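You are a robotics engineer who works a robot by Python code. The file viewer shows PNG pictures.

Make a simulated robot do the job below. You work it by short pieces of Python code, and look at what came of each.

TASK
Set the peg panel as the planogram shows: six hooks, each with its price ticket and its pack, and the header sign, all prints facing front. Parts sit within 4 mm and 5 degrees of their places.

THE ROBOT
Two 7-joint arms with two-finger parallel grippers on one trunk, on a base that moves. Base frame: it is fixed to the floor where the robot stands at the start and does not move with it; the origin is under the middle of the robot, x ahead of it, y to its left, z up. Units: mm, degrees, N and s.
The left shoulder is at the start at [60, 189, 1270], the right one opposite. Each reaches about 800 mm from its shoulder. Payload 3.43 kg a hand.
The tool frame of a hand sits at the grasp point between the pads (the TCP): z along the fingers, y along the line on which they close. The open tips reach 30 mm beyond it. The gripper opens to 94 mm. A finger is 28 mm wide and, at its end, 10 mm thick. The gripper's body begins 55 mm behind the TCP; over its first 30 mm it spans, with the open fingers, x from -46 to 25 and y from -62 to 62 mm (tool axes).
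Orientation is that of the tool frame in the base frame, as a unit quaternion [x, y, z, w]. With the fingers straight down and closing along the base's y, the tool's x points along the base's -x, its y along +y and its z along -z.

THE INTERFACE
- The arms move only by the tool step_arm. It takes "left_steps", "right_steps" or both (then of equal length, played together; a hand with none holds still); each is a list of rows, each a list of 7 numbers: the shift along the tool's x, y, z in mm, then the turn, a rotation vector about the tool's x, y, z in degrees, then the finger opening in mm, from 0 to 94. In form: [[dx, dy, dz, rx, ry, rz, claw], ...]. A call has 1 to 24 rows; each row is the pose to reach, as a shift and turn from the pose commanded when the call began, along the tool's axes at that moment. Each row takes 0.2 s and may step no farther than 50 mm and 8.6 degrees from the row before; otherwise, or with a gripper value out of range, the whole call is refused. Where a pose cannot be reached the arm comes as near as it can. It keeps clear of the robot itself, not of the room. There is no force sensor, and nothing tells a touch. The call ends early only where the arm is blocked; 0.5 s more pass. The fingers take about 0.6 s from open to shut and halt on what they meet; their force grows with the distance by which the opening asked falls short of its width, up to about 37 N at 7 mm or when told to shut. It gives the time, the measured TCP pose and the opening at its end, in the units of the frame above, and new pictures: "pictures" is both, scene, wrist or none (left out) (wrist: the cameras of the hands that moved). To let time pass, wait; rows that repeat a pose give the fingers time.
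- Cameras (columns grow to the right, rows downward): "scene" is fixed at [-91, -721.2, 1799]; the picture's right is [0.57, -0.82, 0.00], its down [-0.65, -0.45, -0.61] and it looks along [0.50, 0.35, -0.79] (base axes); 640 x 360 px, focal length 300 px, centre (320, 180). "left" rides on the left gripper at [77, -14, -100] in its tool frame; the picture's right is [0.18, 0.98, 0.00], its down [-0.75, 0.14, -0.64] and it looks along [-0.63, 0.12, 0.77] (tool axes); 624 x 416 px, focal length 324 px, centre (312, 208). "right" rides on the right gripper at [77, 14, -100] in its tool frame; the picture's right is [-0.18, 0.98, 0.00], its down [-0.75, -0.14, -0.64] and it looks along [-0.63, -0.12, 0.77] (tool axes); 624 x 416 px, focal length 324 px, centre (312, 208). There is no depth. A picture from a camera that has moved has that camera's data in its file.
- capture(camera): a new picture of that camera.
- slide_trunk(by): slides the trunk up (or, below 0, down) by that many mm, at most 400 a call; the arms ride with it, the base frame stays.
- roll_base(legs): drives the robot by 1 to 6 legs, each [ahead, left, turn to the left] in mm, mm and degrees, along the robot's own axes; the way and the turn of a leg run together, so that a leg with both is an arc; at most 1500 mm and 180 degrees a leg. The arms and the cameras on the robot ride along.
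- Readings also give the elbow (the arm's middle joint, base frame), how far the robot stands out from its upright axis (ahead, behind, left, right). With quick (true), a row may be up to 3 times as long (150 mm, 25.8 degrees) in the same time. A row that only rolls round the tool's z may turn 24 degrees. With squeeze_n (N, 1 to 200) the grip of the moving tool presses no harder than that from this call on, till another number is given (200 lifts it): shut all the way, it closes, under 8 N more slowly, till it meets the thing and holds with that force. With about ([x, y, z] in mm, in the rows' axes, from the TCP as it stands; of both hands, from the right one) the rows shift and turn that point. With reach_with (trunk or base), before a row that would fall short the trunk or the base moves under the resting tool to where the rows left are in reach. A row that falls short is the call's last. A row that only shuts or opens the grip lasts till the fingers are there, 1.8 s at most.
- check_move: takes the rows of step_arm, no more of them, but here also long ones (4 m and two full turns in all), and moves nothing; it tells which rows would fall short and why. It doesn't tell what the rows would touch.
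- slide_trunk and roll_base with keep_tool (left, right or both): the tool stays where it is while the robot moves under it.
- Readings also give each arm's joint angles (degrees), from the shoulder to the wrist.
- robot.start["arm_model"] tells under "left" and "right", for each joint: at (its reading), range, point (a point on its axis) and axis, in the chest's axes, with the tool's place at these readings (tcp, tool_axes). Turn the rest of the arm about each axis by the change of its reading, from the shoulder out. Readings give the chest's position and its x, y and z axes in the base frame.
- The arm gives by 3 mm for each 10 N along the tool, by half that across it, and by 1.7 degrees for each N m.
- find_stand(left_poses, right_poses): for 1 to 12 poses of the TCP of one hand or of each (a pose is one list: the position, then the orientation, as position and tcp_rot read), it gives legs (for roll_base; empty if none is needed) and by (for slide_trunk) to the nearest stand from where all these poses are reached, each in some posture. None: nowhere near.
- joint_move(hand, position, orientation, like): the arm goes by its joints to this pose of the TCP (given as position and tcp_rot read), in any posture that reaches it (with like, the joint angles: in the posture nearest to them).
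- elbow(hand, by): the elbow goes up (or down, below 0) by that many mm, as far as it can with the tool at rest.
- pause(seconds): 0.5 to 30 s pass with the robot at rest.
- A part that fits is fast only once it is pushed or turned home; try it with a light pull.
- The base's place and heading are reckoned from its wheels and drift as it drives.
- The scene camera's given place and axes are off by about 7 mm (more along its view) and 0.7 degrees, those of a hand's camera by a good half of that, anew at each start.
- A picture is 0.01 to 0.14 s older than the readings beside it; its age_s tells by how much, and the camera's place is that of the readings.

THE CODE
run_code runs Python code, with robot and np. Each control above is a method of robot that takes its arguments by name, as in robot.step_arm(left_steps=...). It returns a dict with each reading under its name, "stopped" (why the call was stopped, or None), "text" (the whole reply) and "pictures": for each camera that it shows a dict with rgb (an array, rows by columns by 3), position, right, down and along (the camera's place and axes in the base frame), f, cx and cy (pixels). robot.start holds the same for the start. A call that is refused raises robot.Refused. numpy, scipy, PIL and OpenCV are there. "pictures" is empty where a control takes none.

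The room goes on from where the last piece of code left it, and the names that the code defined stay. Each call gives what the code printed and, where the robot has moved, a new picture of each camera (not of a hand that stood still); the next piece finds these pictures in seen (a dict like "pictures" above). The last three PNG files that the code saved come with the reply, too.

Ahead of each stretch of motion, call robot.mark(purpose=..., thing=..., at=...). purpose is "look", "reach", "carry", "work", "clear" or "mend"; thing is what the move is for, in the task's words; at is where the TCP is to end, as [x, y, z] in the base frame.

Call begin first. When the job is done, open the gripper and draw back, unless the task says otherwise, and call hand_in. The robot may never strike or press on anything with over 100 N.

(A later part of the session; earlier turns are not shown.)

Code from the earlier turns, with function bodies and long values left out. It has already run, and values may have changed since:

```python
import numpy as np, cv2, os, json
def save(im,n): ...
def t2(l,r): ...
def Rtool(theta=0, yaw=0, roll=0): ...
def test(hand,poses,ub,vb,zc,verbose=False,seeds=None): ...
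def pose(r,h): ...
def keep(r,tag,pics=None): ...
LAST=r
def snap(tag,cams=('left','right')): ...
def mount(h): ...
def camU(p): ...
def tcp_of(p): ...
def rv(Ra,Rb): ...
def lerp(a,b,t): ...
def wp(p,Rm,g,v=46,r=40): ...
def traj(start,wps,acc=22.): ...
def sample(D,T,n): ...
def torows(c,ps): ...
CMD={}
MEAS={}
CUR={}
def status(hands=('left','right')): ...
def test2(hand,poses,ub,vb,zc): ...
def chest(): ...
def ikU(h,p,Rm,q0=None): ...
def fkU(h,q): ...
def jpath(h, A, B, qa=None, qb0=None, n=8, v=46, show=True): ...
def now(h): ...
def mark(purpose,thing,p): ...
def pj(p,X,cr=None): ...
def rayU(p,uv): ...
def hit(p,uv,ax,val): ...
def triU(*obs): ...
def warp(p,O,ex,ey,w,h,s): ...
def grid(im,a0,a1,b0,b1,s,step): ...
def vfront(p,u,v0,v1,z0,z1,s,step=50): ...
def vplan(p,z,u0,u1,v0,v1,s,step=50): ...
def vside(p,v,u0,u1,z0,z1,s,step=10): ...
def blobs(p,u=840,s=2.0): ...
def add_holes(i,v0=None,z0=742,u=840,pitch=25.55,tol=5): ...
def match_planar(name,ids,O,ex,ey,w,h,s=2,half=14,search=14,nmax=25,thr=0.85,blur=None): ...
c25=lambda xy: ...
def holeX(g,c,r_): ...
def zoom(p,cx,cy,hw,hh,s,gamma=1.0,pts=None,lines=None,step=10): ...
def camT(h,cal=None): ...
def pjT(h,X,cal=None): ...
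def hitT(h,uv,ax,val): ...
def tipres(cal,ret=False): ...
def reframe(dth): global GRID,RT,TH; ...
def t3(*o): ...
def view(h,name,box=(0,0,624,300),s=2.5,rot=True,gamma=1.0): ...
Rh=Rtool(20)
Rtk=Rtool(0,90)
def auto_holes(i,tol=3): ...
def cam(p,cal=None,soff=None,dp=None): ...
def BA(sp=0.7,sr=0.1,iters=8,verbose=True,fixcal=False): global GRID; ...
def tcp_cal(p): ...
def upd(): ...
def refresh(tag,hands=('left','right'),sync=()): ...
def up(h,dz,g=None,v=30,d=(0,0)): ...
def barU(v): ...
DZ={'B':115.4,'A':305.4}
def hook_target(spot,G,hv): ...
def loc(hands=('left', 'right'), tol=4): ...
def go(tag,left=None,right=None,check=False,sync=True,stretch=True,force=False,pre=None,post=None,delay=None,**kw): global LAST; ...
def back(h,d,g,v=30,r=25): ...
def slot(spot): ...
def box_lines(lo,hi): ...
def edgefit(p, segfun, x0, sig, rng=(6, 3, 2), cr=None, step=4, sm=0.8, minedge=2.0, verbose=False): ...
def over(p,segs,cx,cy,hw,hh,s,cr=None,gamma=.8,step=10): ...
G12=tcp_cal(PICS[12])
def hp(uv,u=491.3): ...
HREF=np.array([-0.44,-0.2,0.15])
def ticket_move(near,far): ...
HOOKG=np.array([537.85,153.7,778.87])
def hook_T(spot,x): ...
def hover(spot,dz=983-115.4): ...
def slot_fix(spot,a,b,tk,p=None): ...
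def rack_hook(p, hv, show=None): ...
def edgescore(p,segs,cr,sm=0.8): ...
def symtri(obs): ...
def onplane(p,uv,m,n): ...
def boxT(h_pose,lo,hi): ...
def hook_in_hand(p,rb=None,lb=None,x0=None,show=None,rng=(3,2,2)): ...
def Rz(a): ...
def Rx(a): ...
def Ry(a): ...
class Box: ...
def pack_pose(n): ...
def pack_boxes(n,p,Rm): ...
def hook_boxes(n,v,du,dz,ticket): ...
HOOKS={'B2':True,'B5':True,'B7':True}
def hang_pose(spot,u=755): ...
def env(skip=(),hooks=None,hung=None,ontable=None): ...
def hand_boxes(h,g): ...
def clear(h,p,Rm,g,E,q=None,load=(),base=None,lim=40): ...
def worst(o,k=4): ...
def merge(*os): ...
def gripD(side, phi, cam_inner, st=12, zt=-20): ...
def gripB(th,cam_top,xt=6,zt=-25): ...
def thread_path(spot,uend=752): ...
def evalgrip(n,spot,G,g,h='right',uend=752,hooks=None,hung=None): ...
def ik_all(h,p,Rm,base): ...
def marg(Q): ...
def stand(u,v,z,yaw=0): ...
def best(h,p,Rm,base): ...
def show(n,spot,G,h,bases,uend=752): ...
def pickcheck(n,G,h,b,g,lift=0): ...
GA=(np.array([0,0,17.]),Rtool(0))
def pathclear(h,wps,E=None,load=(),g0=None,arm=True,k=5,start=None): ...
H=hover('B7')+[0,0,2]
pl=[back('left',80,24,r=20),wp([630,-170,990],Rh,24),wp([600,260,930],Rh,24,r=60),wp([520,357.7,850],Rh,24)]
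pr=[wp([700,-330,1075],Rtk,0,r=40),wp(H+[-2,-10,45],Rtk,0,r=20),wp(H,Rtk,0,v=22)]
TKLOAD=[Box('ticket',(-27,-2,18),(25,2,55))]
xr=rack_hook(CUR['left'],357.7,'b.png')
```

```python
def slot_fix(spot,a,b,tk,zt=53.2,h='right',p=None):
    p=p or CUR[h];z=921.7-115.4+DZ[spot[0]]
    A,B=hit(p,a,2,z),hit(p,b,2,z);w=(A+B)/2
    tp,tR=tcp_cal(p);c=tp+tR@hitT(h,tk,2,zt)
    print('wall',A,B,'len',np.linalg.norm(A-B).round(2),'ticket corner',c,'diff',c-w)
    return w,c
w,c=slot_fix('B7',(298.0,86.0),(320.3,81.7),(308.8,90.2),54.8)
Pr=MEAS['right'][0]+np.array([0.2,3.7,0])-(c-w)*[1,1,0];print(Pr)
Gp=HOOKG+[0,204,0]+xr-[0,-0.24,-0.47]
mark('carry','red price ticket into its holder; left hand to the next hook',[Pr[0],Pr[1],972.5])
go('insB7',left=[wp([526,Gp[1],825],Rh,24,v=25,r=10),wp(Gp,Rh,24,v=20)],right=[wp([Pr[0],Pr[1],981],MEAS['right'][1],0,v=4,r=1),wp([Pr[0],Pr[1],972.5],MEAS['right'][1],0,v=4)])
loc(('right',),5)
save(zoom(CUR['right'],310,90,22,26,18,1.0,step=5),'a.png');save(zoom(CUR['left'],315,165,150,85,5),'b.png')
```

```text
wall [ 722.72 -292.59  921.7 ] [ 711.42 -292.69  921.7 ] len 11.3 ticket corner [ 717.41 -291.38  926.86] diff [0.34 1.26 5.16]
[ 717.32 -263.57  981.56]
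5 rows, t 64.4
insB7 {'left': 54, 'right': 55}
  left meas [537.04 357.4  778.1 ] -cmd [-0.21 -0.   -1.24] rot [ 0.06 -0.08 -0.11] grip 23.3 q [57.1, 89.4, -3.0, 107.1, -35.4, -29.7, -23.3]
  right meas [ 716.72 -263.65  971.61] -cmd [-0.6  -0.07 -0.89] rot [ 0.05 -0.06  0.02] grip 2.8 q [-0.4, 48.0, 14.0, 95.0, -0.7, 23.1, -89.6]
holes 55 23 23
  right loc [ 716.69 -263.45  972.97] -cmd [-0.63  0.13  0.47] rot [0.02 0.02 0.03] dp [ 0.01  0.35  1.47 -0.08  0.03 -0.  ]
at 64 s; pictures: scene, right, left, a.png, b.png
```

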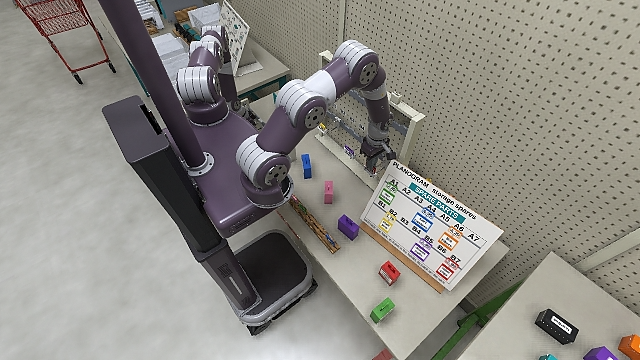

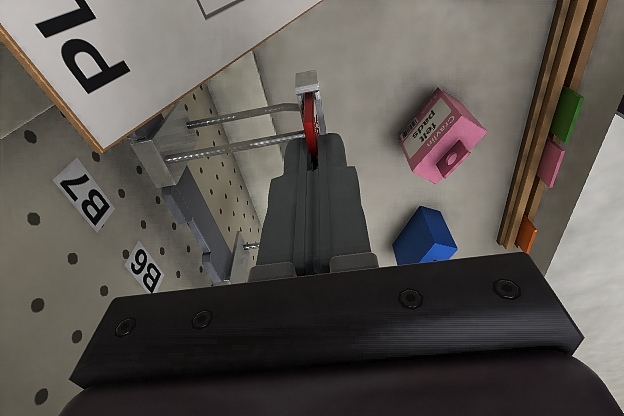

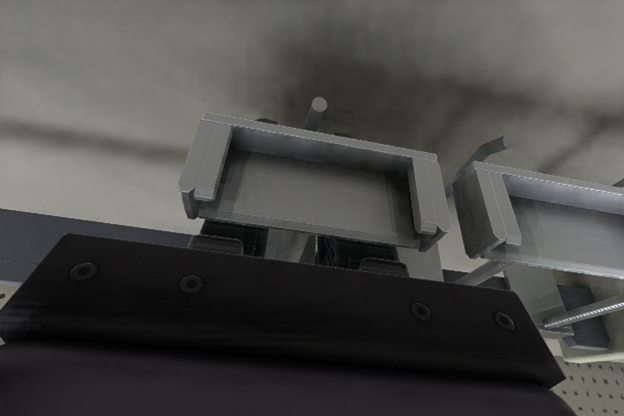

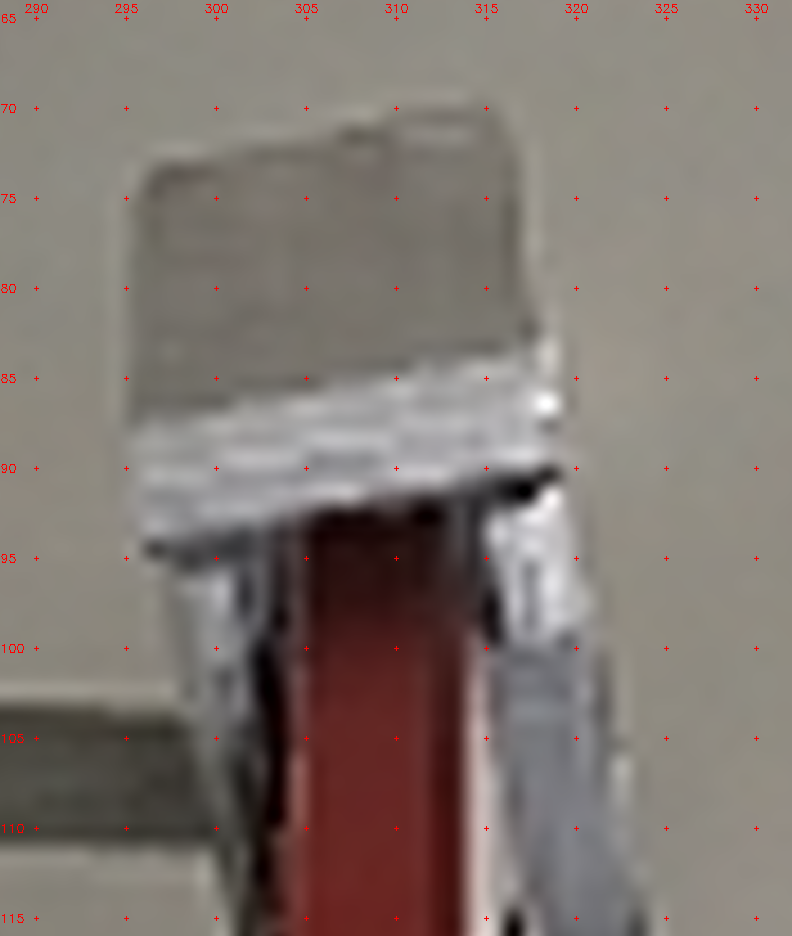

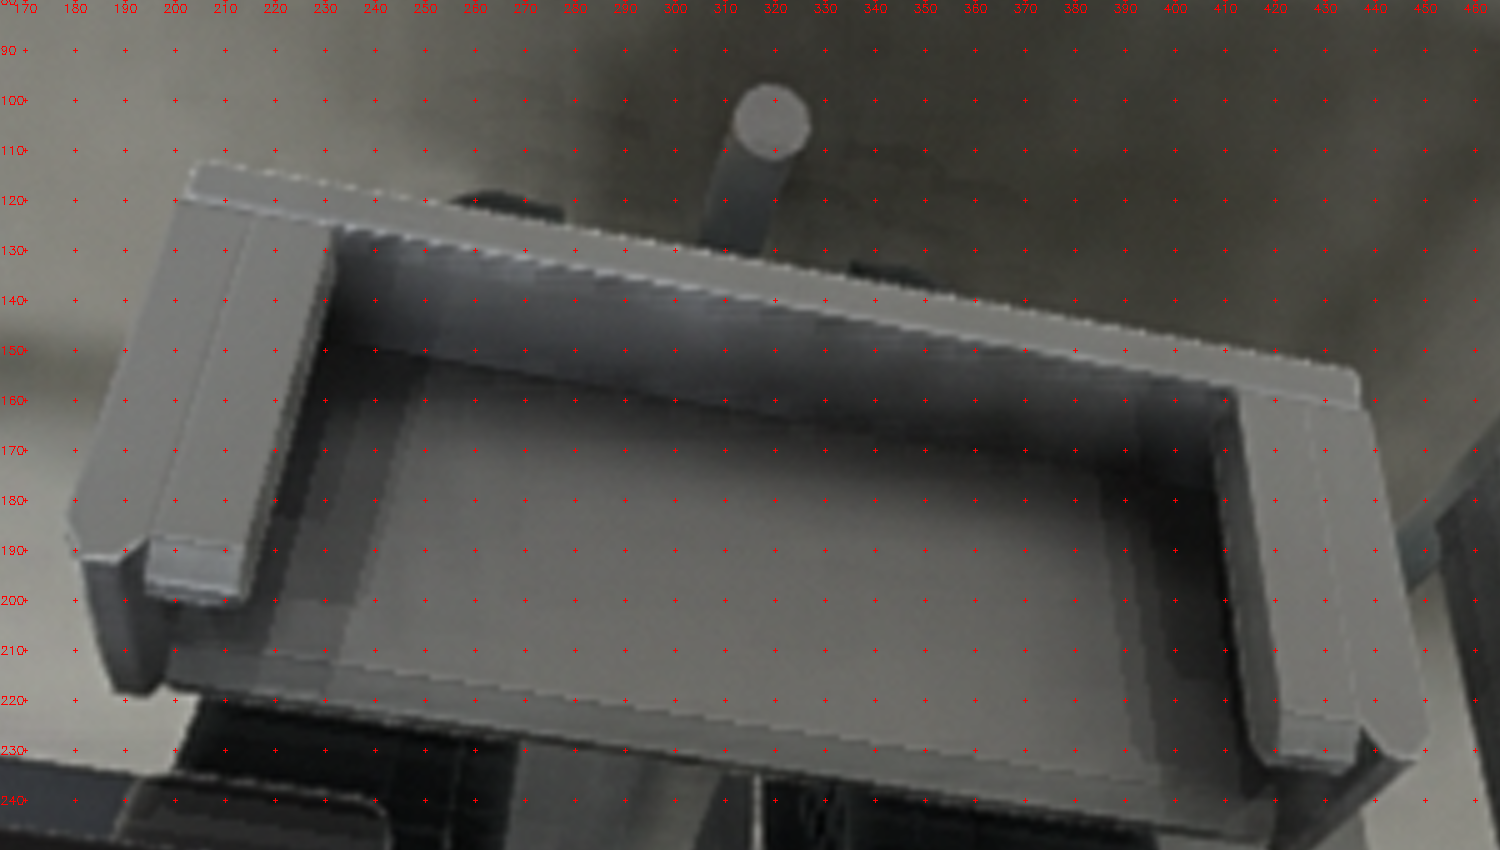

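```python
xh=hook_in_hand(CUR['left'],(204,111.5),(436,153.8))
c=CMD['right'][0]
mark('work','red price ticket into its holder; left hand grips the hook',c+[0,0,-11.5])
go('ins3B7',left=[wp(CMD['left'][0]+[0,xh[1]-HREF[1],0],CMD['left'][1],24,v=4)],right=[wp(c+[0.5,0,-11.5],CMD['right'][1],0,v=5)],sync=False,post=dict(left=0,right=14))
loc(('right',),5)
xh[1]=HREF[1];xh=hook_in_hand(CUR['left'],x0=xh,show='a.png')
save(zoom(CUR['right'],300,130,60,55,9,.9),'b.png')
# red pack grip study
for th in (60,63,66):
  for zt in (-20,-28):
    print(th,zt,end=' ');evalgrip('red','B7',gripB(th,False,4,zt),60,uend=755)
```

```text
edges 55 med res 0.21 sd [0.11 0.17 0.11 0.3  0.31]
hook in hand [0.64 0.56 1.46] [-0.02 -0.31]
5 rows, t 65.8
ins3B7 {'left': 56, 'right': 57}
  left meas [536.49 356.81 778.21] -cmd [-0.77 -1.15 -1.12] rot [ 0.11 -0.1  -0.11] grip 8.4 q [57.0, 89.3, -3.0, 107.2, -35.4, -29.6, -23.2]
  right meas [ 717.21 -264.13  962.08] -cmd [-0.61 -0.56  1.08] rot [-0.2  -0.    0.08] grip 13.9 q [-0.3, 49.8, 14.3, 93.6, -0.8, 22.6, -89.6]
holes 57 19 19
  right loc [ 717.71 -264.1   962.04] -cmd [-0.11 -0.52  1.04] rot [-0.18  0.04  0.07] dp [ 0.48  0.11  0.02 -0.05 -0.02  0.01]
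edges 55 med res 0.23 sd [0.12 0.18 0.12 0.33 0.33]
hook in hand [0.61 0.03 0.5 ] [ 0.25 -0.23]
60 -20 red pick [('finger', 'green', 9.3), ('block', 'green', 10.2), ('block', 'greentab', 25.6)] | hang [('finger', 'plano', 0.7), ('bump', 'B7holder', 2.1), ('bump', 'B7ticket', 4.6), ('tip', 'plano', 9.3)]
60 -28 red pick [('finger', 'green', 5.4), ('block', 'green', 9.9), ('camera', 'table', 20.0)] | hang [('finger', 'plano', 1.2), ('bump', 'B7holder', 2.1), ('bump', 'B7ticket', 4.6), ('tip', 'plano', 9.9)]
63 -20 red pick [('finger', 'green', 6.4), ('block', 'green', 9.9), ('camera', 'table', 18.5)] | hang [('finger', 'plano', 0.8), ('bump', 'B7holder', 6.4), ('bump', 'B7ticket', 8.9), ('tip', 'plano', 9.4)]
63 -28 red pick [('finger', 'green', 5.3), ('block', 'green', 9.9), ('camera', 'table', 10.7)] | hang [('finger', 'plano', 1.2), ('bump', 'B7holder', 6.4), ('bump', 'B7ticket', 8.9), ('tip', 'plano', 9.8)]
66 -20 red pick [('finger', 'green', 5.3), ('camera', 'table', 9.1), ('block', 'green', 9.9)] | hang [('finger', 'plano', 1.1), ('tip', 'plano', 9.4), ('bump', 'B7holder', 10.4), ('bump', 'B7ticket', 12.9)]
66 -28 red pick [('camera', 'table', 1.7), ('finger', 'green', 5.3), ('block', 'green', 9.8)] | hang [('finger', 'plano', 1.4), ('tip', 'plano', 9.8), ('bump', 'B7holder', 10.4), ('bump', 'B7ticket', 12.9)]
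at 66 s; pictures: scene, right, left, a.png, b.png
```

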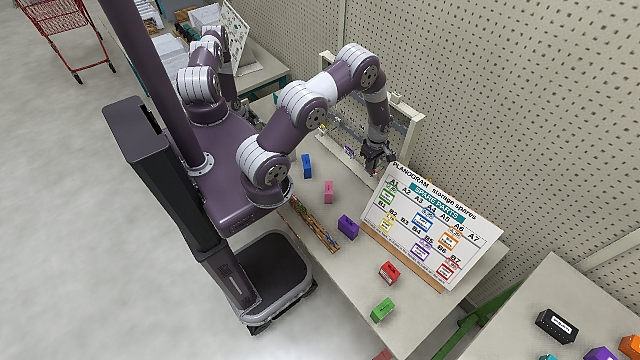

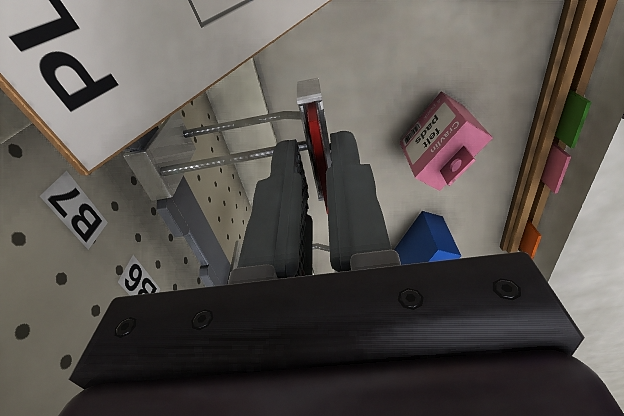

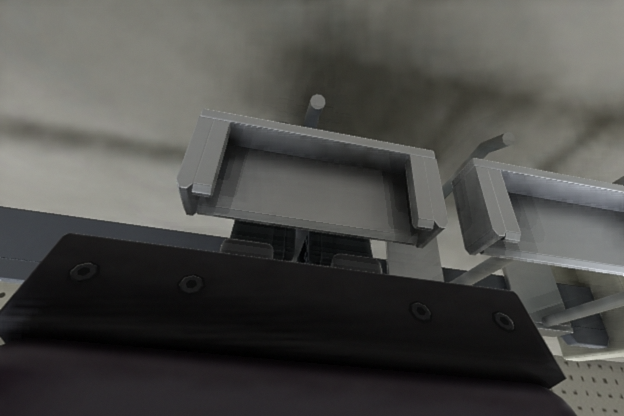

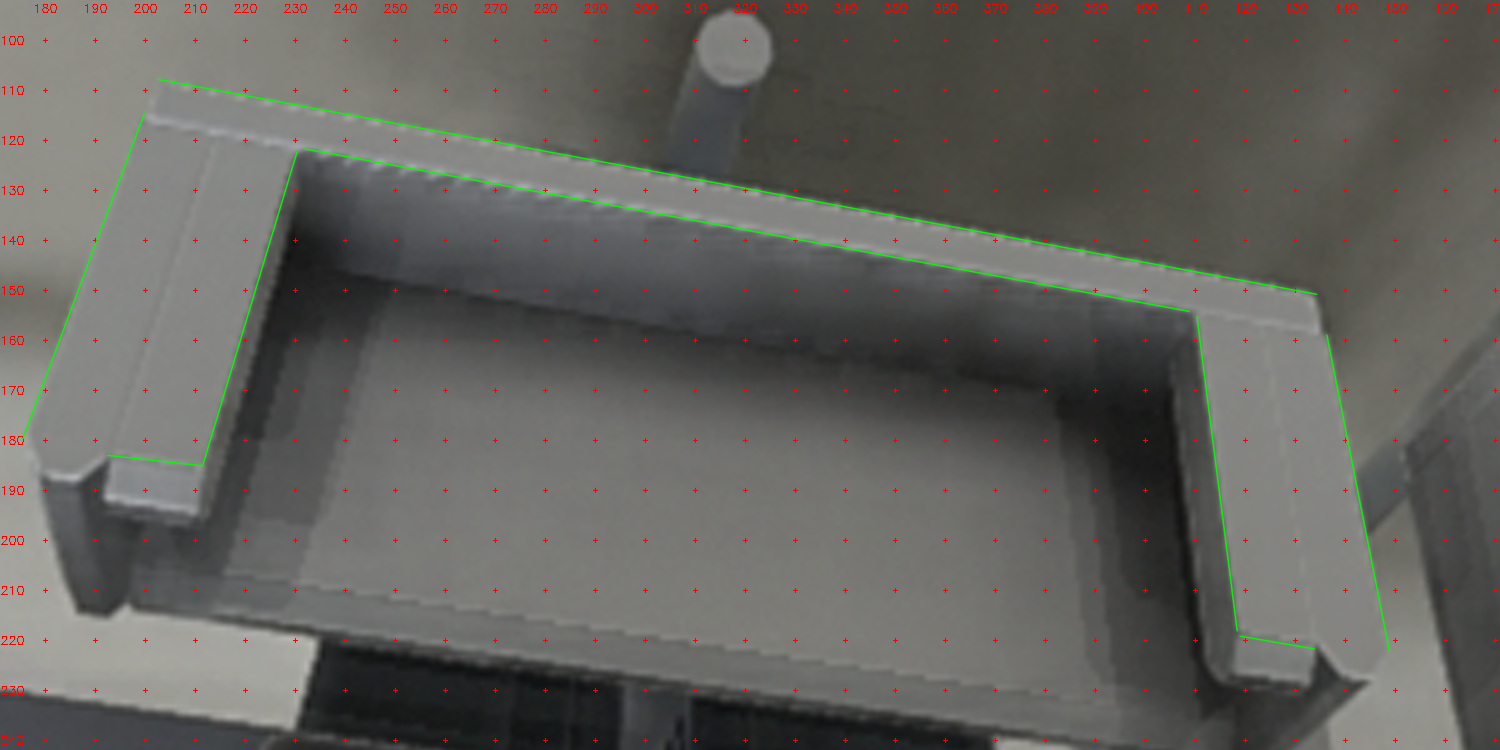

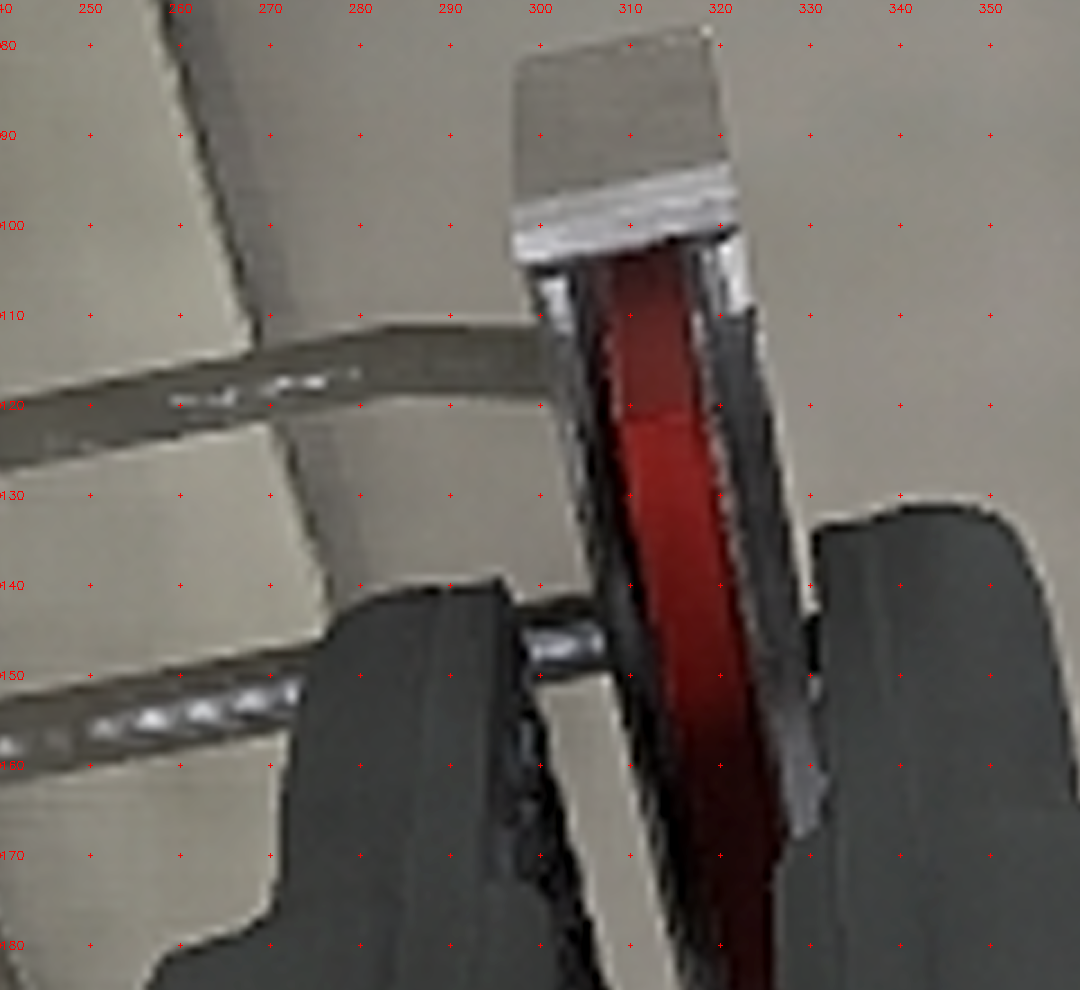

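```python
def jvia(h,A,B,qa0=None,qb0=None,n=6):
    qa=ikU(h,A[0],A[1],LAST[h+'_joint angles'] if qa0 is None else qa0)[0]
    return jpath(h,A,B,qa=qa,qb0=qb0,n=n)
HKLOAD=[Box('hook',lo,hi,(np.zeros(3)-G12[0])@G12[1],G12[1].T) for lo,hi in (((490,124,789),(502,184,812)),((581,138.5,752),(593,169,808)),((502,151,755),(582,156,804)))]
T=hook_T('A1',xh)+[-0.6,0.2,0.5];print(T)
A=(MEAS['left'][0]+[0,0,65],Rh,0)
pl=[up('left',25,0,14),wp(A[0],Rh,0,v=30,r=20)]+jvia('left',A,(T+[-40,0,30],Rh,0),qb0=[-3,25,15,108,-4,12,7])+[wp(T+[-28,0,30],Rh,0,v=25)]
GRED=gripB(63,False,2,-20)
pp,pR=pack_pose('red');Pg,Rg=pp+pR@GRED[0],pR@GRED[1];Ppre=Pg-45*Rg[:,2]+[0,0,25];print(Pg,Ppre)
A=(MEAS['right'][0]+[-15,0,60],Rtk,14)
pr=[up('right',35,14,25),wp(A[0],Rtk,14,r=20)]+jvia('right',A,(Ppre+[0,0,40],Rg,72),qb0=[88,90,20,80,-85,-63,-5],n=8)+[wp(Ppre,Rg,72,v=30)]
RACK=[425.7,493.7]
pathclear('left',pl,env(skip=('rackbar',)),load=HKLOAD);pathclear('right',pr,env(skip=('B7',)))
go('x',left=pl,right=pr,check=2)
```

```text
[ 758.53   94.77 1083.97]
left qb [ -3.  20.  16. 114.  -7.  10.  11.] err 0.0 [[585, 350, 883], [634, 326, 927], [675, 286, 974], [706, 231, 1021], [721, 165, 1068], [719, 95, 1114]]
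[ 528.27 -567.57  787.92] [ 488.18 -566.87  833.35]
right qb [ 90.  78.  21.  89. -85. -63.  -9.] err 0.0 [[716, -355, 990], [711, -436, 960], [689, -502, 932], [655, -550, 906], [615, -579, 886], [571, -589, 872], [529, -584, 867], [488, -567, 873]]
left clearance [('hook', 'rack425holder', 9.2), ('block', 'rack425holder', 11.6), ('hook', 'barA', 19.5), ('hook', 'beam', 19.6), ('finger', 'rack425holder', 23.8)] end q [ -3.  26.   8. 116.  -7.  11.  10.]
right clearance [('tip', 'redtab', 10.0), ('tip', 'plano', 14.4), ('finger', 'redtab', 21.3), ('finger', 'plano', 22.0), ('finger', 'green', 26.0)] end q [ 90.  90.  12.  86. -85. -63.  -9.]
x 20 rows: every row is in reach
0 [[536, 357, 785], [718, -264, 974]]
1 [[536, 357, 795], [715, -264, 1000]]
2 [[536, 357, 809], [706, -286, 1014]]
3 [[537, 357, 831], [712, -327, 999]]
4 [[550, 355, 854], [715, -369, 985]]
5 [[575, 351, 874], [712, -410, 969]]
6 [[599, 343, 895], [705, -451, 953]]
7 [[621, 332, 916], [692, -490, 937]]
8 [[642, 318, 936], [674, -523, 920]]
9 [[660, 300, 956], [653, -549, 906]]
10 [[676, 281, 977], [631, -567, 894]]
11 [[690, 259, 996], [609, -579, 884]]
12 [[701, 236, 1016], [587, -585, 877]]
13 [[710, 211, 1035], [566, -588, 872]]
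14 [[716, 185, 1054], [546, -586, 869]]
15 [[719, 159, 1072], [528, -582, 868]]
16 [[720, 132, 1090], [510, -576, 870]]
17 [[719, 108, 1106], [493, -569, 872]]
18 [[724, 95, 1114], [488, -567, 845]]
19 [[731, 95, 1114], [488, -567, 833]]
at 66 s; pictures: scene
```

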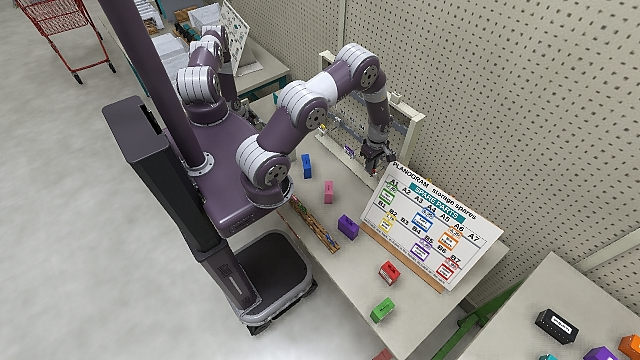

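```python
def bulge(ws,d):
    n=len(ws)
    for i,w in enumerate(ws): w['p']=w['p']+np.array(d,float)*np.sin(np.pi*(i+1)/n)
    return ws
pr=[up('right',35,14,25),wp(A[0],Rtk,14,r=20)]+bulge(jvia('right',A,(Ppre+[0,0,40],Rg,72),qb0=[88,90,20,80,-85,-63,-5],n=8),[-60,0,25])+[wp(Ppre,Rg,72,v=30)]
pathclear('right',pr,env(skip=('B7',)))
mark('reach','red pack; left hand carries the hook to A1',Ppre)
go('preA1',left=pl,right=pr)
loc(('left',))
xh=hook_in_hand(CUR['left'],x0=xh)
save(vfront(CUR['left'],805.1,-70,190,1060,1130,6,10),'a.png');view('right','b.png',gamma=.8)
```

```text
right qb [ 90.  78.  21.  89. -85. -63.  -9.] err 0.0 [[716, -355, 990], [711, -436, 960], [689, -502, 932], [655, -550, 906], [615, -579, 886], [571, -589, 872], [529, -584, 867], [488, -567, 873]]
right clearance [('finger', 'green', 26.0), ('finger', 'greentab', 26.2), ('tip', 'green', 27.6), ('tip', 'red', 30.9), ('block', 'greentab', 32.4)] end q [ 90.  81.  32.  72. -87. -63.  -5.]
20 rows, t 71.0
preA1 {'left': 58, 'right': 59}
  left meas [ 733.62   94.06 1114.98] -cmd [ 3.1  -0.71  1.01] rot [-0.15 -0.08  0.36] grip 8.4 q [-2.8, 36.2, -11.8, 125.5, -6.8, 10.1, 9.3]
  right meas [ 489.23 -567.36  832.38] -cmd [ 1.04 -0.49 -0.97] rot [-0.15 -0.11  0.21] grip 71.7 q [89.4, 86.6, 18.1, 83.3, -85.0, -63.5, -8.6]
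holes 58 41 42
  left loc [ 733.06   93.39 1114.27] -cmd [ 2.53 -1.39  0.29] rot [-0.17 -0.02  0.4 ] dp [-0.5  -0.66 -0.61  0.03  0.06 -0.03]
edges 53 med res 0.36 sd [0.14 0.19 0.15 0.41 0.4 ]
hook in hand [ 0.51 -0.01  0.41] [-0.42 -0.43]
at 71 s; pictures: scene, right, left, a.png, b.png
```

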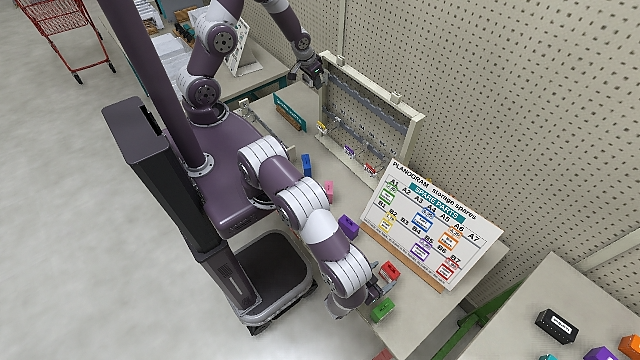

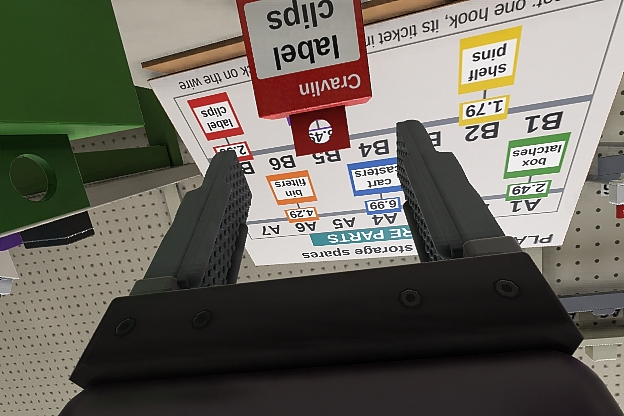

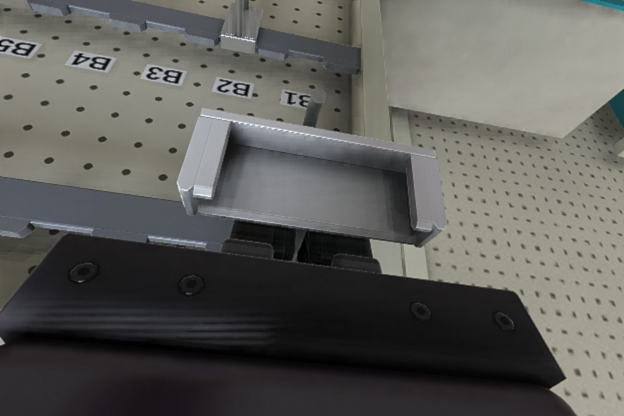

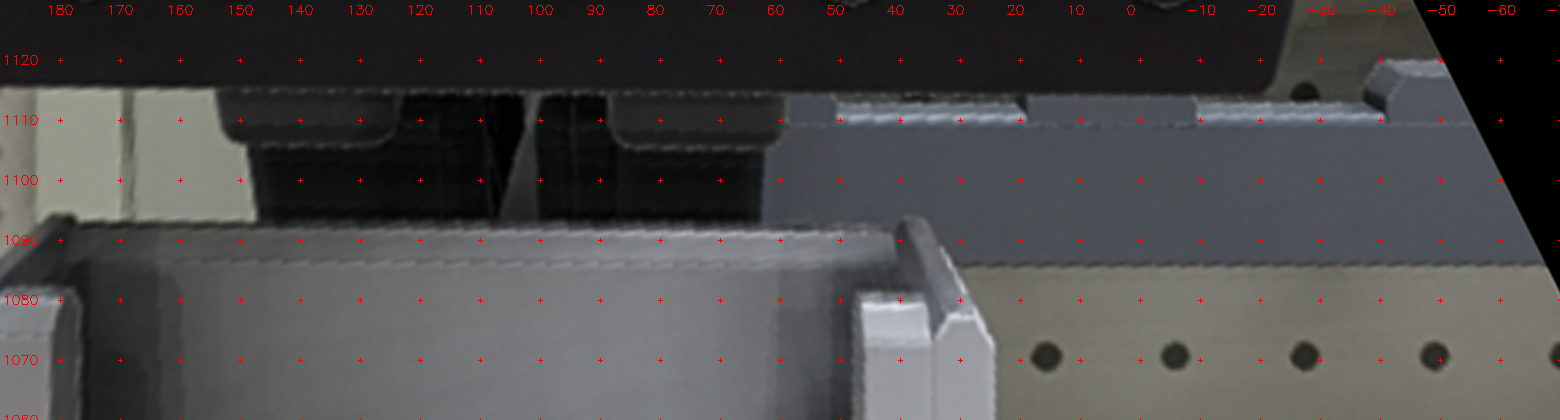

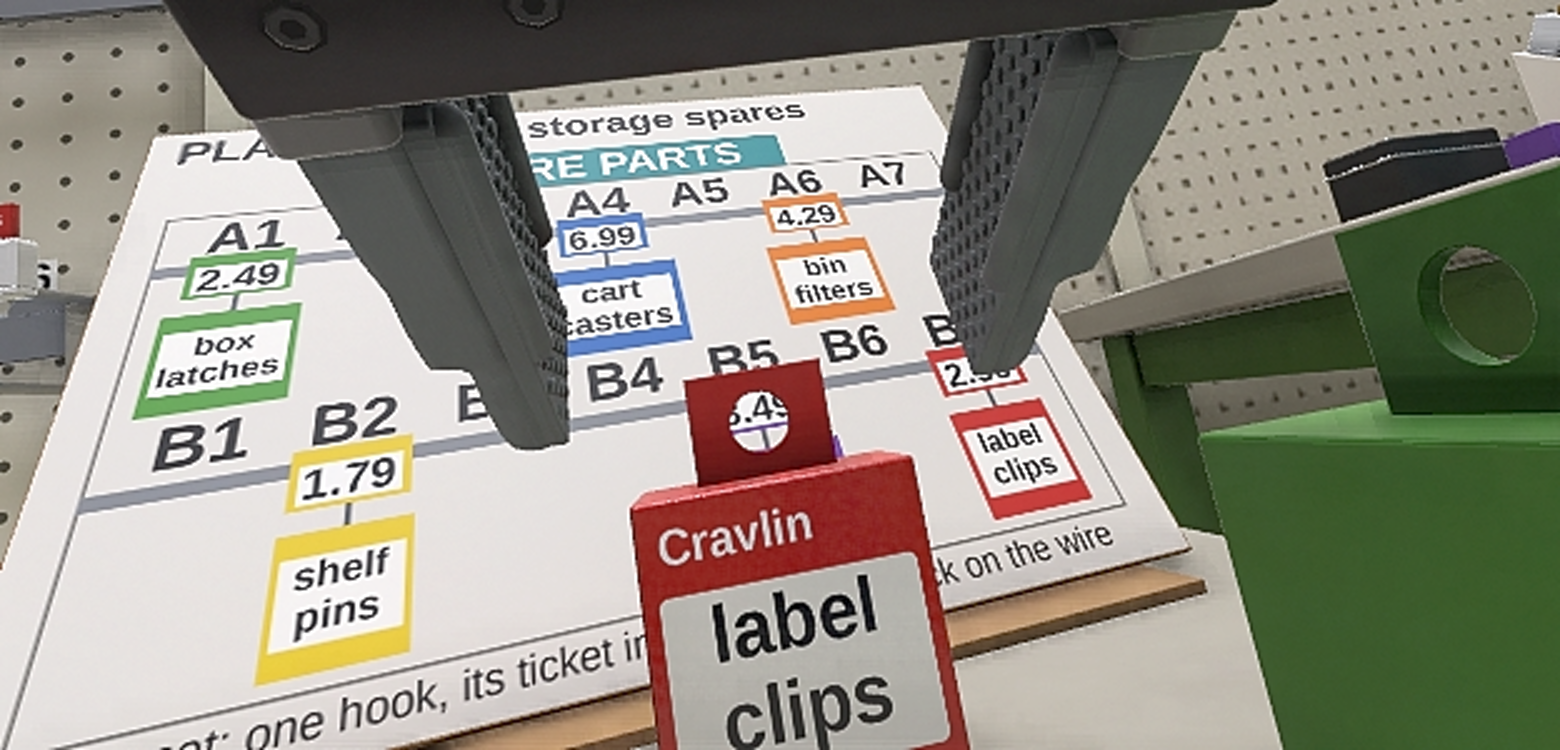

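```python
def vis_edges(b,c):
    l=(c-b.c)@b.R;out=[]
    for A,B in box_lines(-b.h,b.h):
        ax=[i for i in range(3) if A[i]==B[i]]
        if any(l[i]*np.sign(A[i])>b.h[i] for i in ax): out.append((A,B))
    return out
def pack_fit(n,p,pose0,cr=None,sig=(4,4,1,3,.01,.01),rng=(8,4,2),show=None,s=5,mask=None):
    cr=cam(p) if cr is None else cr;p0,R0=pose0;E=[]
    for b in pack_boxes(n,np.zeros(3),np.eye(3)):
        for A,B in vis_edges(b,R0.T@(cr[0]-p0)):
            for k in range(3):
                a_,b_=A+(B-A)*k/3+b.c,A+(B-A)*(k+1)/3+b.c
                m=(a_+b_)/2;d=R0.T@(cr[0]-p0)-m;X=m+np.linspace(.01,.3,60)[:,None]*d
                if all(o.sd(X).min()>-0.2 for o in pack_boxes(n,np.zeros(3),np.eye(3))) and (mask is None or mask(p0+R0@m)): E.append((a_,b_))
    E=np.array(E)
    def ps(x): return p0+R0@x[:3],R0@Rz(x[3])@Ry(x[4])@Rx(x[5])
    def sf(x): q,Rm=ps(x);return E@Rm.T+q
    x=edgefit(p,sf,np.zeros(6),sig,rng=rng,cr=cr,verbose=True);print(n,'fit',x)
    if show:
        q=pj(p,sf(x).reshape(-1,3),cr);q=np.clip(q,0,[624,416]);c=(q.min(0)+q.max(0))/2;hw=(q.max(0)-q.min(0))/2+15
        s=int(min(8,800/hw[0],500/hw[1]));save(over(p,sf(x),c[0],c[1],int(hw[0]),int(hw[1]),s,cr,step=20 if s<4 else 10),show)
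    return ps(x)
def unocc(p):
    # points not hidden by the picture's own hand
    tp,tR=tcp_cal(p);c=camT(p['cam'])[0];B=[b for b in hand_boxes(p['cam'],p['grip']) if b.n in('block','tip','finger')]
    def f(X,tool=False):
        x=X if tool else (X-tp)@tR;Y=x+np.linspace(0.03,1,80)[:,None]*(c-x);return all(b.sd(Y).min()>0.5 for b in B)
    return f
p=CUR['right']
Pp=pack_fit('red',p,pack_pose('red'),show='a.png');print(Pp[0],np.degrees(np.arctan2(Pp[1][1,0],Pp[1][0,0])))
Pq=pack_fit('green',p,pack_pose('green'),show='b.png',rng=(12,6,3));print(Pq[0],np.degrees(np.arctan2(Pq[1][1,0],Pq[1][0,0])))
```

```text
edges 42 med res 0.18 sd [0.42 0.13 0.13 0.65 0.01 0.01]
red fit [-0.18  0.37 -1.29  0.09 -0.   -0.  ]
[ 552.83 -567.63  793.01] -0.909091972407929
edges 44 med res 0.42 sd [0.34 0.37 0.06 0.51 0.01 0.01]
green fit [ 3.89  3.27 -0.4  -6.16  0.    0.  ]
[ 439.73 -638.11  793.9 ] 83.83662305579271
at 71 s; pictures: a.png, b.png
```

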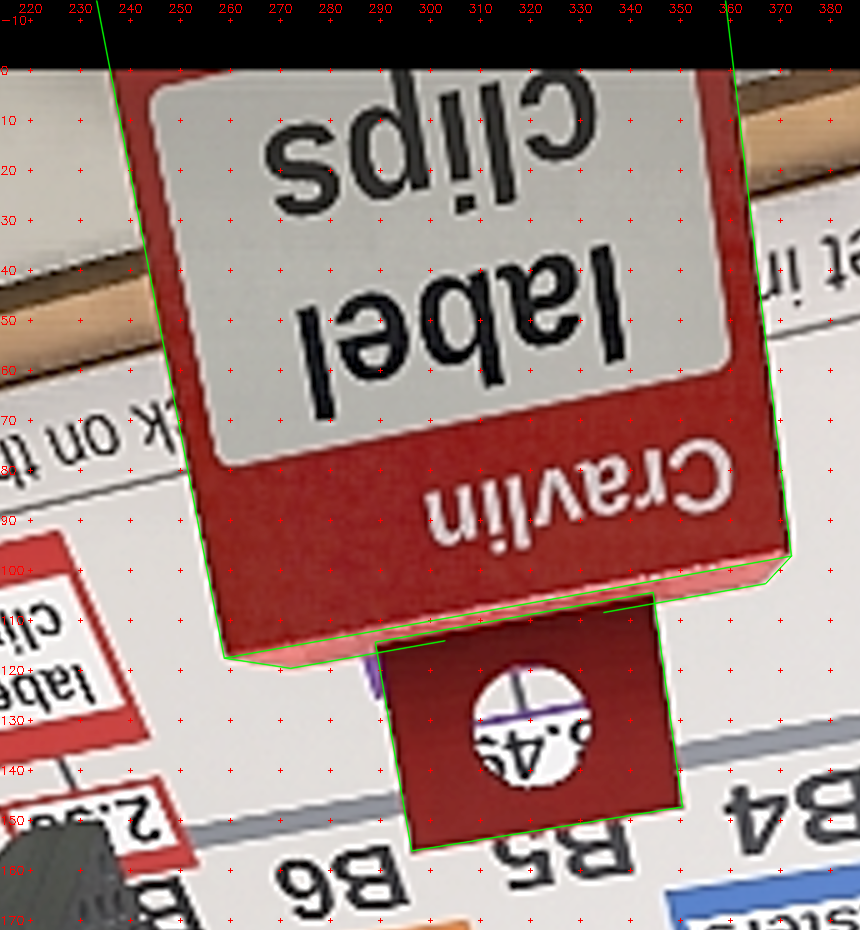

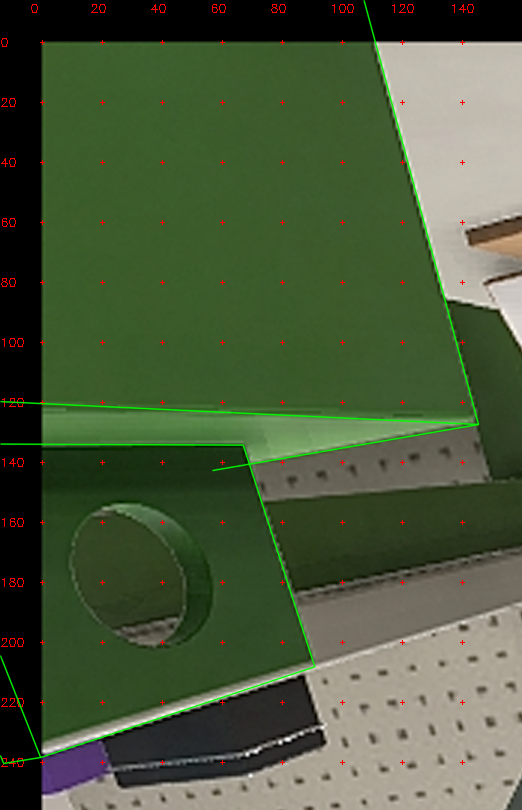

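```python
import inspect
names=[n for n,v in globals().items() if callable(v) and getattr(v,'__module__',None) in (None,'__main__',globals().get('__name__')) and not n.startswith('_')]
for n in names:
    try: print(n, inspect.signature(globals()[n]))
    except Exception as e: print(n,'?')
status()
```

```text
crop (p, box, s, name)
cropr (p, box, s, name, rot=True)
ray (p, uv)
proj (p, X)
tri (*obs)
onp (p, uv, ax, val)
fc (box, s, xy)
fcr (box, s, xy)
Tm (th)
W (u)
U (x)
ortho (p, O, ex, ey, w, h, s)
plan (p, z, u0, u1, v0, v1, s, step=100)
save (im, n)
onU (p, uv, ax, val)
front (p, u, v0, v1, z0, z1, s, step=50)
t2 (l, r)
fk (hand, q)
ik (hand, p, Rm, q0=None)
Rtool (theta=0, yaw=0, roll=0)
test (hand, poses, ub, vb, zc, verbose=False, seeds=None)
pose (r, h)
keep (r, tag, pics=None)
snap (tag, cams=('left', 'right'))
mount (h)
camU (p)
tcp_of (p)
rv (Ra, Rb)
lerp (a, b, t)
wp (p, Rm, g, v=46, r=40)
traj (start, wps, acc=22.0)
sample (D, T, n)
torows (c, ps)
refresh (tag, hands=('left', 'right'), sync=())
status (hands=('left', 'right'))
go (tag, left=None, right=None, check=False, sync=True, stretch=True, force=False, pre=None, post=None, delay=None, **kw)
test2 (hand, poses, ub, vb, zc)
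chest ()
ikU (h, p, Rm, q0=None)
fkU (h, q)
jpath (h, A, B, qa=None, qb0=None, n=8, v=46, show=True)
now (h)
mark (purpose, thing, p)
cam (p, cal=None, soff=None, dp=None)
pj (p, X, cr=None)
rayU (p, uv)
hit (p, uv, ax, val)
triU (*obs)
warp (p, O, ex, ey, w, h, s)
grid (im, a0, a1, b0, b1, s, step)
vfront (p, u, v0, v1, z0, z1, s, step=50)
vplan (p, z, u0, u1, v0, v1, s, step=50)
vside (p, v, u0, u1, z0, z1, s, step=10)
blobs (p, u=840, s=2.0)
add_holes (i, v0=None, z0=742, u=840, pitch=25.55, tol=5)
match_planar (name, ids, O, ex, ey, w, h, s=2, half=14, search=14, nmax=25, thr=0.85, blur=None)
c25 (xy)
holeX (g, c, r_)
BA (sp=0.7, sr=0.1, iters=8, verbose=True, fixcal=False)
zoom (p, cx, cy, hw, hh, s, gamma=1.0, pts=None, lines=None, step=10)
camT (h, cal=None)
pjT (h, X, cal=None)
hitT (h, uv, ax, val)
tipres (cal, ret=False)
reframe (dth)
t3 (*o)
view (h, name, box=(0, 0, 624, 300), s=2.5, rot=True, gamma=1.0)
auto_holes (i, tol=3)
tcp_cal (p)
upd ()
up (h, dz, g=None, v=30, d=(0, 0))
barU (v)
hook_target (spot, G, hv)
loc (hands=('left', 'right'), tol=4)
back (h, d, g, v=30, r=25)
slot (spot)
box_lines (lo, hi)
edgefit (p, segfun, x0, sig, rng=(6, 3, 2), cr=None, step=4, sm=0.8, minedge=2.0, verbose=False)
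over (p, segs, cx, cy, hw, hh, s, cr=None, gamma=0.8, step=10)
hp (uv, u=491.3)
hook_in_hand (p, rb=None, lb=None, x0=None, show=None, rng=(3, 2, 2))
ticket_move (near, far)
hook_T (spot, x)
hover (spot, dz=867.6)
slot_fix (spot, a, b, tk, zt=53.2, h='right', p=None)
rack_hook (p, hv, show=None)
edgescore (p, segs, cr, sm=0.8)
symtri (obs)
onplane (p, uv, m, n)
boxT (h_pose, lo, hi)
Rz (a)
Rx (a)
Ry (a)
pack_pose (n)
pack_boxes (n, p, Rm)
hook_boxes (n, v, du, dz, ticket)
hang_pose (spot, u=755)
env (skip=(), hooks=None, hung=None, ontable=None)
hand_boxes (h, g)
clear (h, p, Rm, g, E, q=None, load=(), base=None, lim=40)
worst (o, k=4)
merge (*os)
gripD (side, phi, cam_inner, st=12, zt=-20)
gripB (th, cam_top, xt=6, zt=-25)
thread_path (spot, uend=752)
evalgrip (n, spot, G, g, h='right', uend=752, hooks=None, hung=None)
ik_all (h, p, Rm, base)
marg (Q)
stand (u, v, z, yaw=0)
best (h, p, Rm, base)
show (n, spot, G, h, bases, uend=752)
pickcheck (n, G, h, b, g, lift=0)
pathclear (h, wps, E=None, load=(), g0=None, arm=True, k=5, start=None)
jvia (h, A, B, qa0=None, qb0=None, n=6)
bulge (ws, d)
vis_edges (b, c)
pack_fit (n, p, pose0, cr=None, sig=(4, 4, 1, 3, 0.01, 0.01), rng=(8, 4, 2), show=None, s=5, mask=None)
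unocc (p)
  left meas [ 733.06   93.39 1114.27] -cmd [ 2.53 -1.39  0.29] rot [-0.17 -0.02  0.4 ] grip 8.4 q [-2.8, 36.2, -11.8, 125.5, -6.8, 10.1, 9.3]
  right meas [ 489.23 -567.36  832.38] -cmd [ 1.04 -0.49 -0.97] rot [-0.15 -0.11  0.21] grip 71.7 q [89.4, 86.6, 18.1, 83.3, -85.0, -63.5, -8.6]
at 71 s; pictures: none, as the robot has not moved
```

```python
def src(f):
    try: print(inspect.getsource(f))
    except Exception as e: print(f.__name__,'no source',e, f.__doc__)
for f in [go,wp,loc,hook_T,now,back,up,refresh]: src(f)
print(xh,HREF); print(hook_T('A1',xh)); print(CMD); print(MEAS)
```

```text
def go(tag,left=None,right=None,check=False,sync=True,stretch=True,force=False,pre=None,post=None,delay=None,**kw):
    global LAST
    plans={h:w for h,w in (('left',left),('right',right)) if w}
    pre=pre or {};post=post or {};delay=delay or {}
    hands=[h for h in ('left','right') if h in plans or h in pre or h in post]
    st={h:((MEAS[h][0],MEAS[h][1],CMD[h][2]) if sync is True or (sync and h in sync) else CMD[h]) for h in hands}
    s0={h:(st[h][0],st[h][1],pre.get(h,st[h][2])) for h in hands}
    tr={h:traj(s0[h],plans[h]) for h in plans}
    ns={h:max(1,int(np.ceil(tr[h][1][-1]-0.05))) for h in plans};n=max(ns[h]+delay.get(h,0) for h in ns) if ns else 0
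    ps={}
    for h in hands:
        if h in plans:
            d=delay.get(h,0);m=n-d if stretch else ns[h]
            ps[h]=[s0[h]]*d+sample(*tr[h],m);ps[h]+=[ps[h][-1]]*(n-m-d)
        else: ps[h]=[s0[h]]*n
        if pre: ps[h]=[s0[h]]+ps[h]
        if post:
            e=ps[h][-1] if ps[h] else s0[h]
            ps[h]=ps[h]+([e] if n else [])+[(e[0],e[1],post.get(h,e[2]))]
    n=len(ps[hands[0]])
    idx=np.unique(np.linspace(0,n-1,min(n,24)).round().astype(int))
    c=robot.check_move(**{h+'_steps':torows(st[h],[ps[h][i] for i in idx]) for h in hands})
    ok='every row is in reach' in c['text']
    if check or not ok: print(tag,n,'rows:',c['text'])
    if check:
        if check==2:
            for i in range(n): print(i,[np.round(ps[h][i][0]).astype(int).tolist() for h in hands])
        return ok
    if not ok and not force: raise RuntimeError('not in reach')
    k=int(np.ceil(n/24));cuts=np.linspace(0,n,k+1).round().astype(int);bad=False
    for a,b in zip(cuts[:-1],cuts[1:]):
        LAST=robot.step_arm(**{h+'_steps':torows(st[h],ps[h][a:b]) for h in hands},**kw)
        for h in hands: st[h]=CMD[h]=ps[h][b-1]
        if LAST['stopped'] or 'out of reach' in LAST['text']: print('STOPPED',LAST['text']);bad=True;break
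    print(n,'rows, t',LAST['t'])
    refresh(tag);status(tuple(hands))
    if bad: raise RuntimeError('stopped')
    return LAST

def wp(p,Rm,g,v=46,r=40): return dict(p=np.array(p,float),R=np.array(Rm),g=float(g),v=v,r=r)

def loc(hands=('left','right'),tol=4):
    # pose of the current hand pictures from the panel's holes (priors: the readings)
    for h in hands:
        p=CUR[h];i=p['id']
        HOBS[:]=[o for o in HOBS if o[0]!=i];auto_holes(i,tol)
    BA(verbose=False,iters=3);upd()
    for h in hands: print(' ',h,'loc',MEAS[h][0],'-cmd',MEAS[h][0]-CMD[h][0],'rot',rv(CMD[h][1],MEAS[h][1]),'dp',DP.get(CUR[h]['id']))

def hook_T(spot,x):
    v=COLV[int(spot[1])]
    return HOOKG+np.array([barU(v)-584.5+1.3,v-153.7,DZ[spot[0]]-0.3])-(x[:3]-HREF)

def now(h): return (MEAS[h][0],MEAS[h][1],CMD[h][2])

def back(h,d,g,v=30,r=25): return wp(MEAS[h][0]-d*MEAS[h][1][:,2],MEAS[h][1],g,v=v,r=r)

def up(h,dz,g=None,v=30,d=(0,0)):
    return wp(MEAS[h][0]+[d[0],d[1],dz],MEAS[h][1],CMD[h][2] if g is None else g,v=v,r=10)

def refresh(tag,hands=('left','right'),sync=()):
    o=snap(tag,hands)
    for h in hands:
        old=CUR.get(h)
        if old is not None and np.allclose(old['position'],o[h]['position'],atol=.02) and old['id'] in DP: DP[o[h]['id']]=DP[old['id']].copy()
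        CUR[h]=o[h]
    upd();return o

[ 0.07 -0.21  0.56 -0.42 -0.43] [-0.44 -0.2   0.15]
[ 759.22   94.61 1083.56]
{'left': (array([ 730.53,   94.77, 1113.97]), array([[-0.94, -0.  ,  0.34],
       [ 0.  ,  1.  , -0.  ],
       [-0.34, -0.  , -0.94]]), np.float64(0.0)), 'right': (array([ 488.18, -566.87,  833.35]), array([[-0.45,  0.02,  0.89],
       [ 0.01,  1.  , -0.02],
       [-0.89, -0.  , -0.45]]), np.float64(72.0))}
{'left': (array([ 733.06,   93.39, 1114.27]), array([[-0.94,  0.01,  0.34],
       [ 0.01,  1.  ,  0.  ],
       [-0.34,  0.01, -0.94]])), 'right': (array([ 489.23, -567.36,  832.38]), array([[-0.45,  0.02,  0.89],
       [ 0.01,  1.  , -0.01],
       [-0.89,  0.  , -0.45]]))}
at 71 s; pictures: none, as the robot has not moved
```

```python
view('left','l.png',box=(0,0,624,416),s=2); view('right','r.png',box=(0,0,624,416),s=2)
sc=robot.capture(camera='scene')['pictures']['scene']
from PIL import Image
Image.fromarray(sc['rgb']).resize((1280,720),Image.LANCZOS).save('sc.png')
```

```text
at 71 s; pictures: l.png, r.png, sc.png
```

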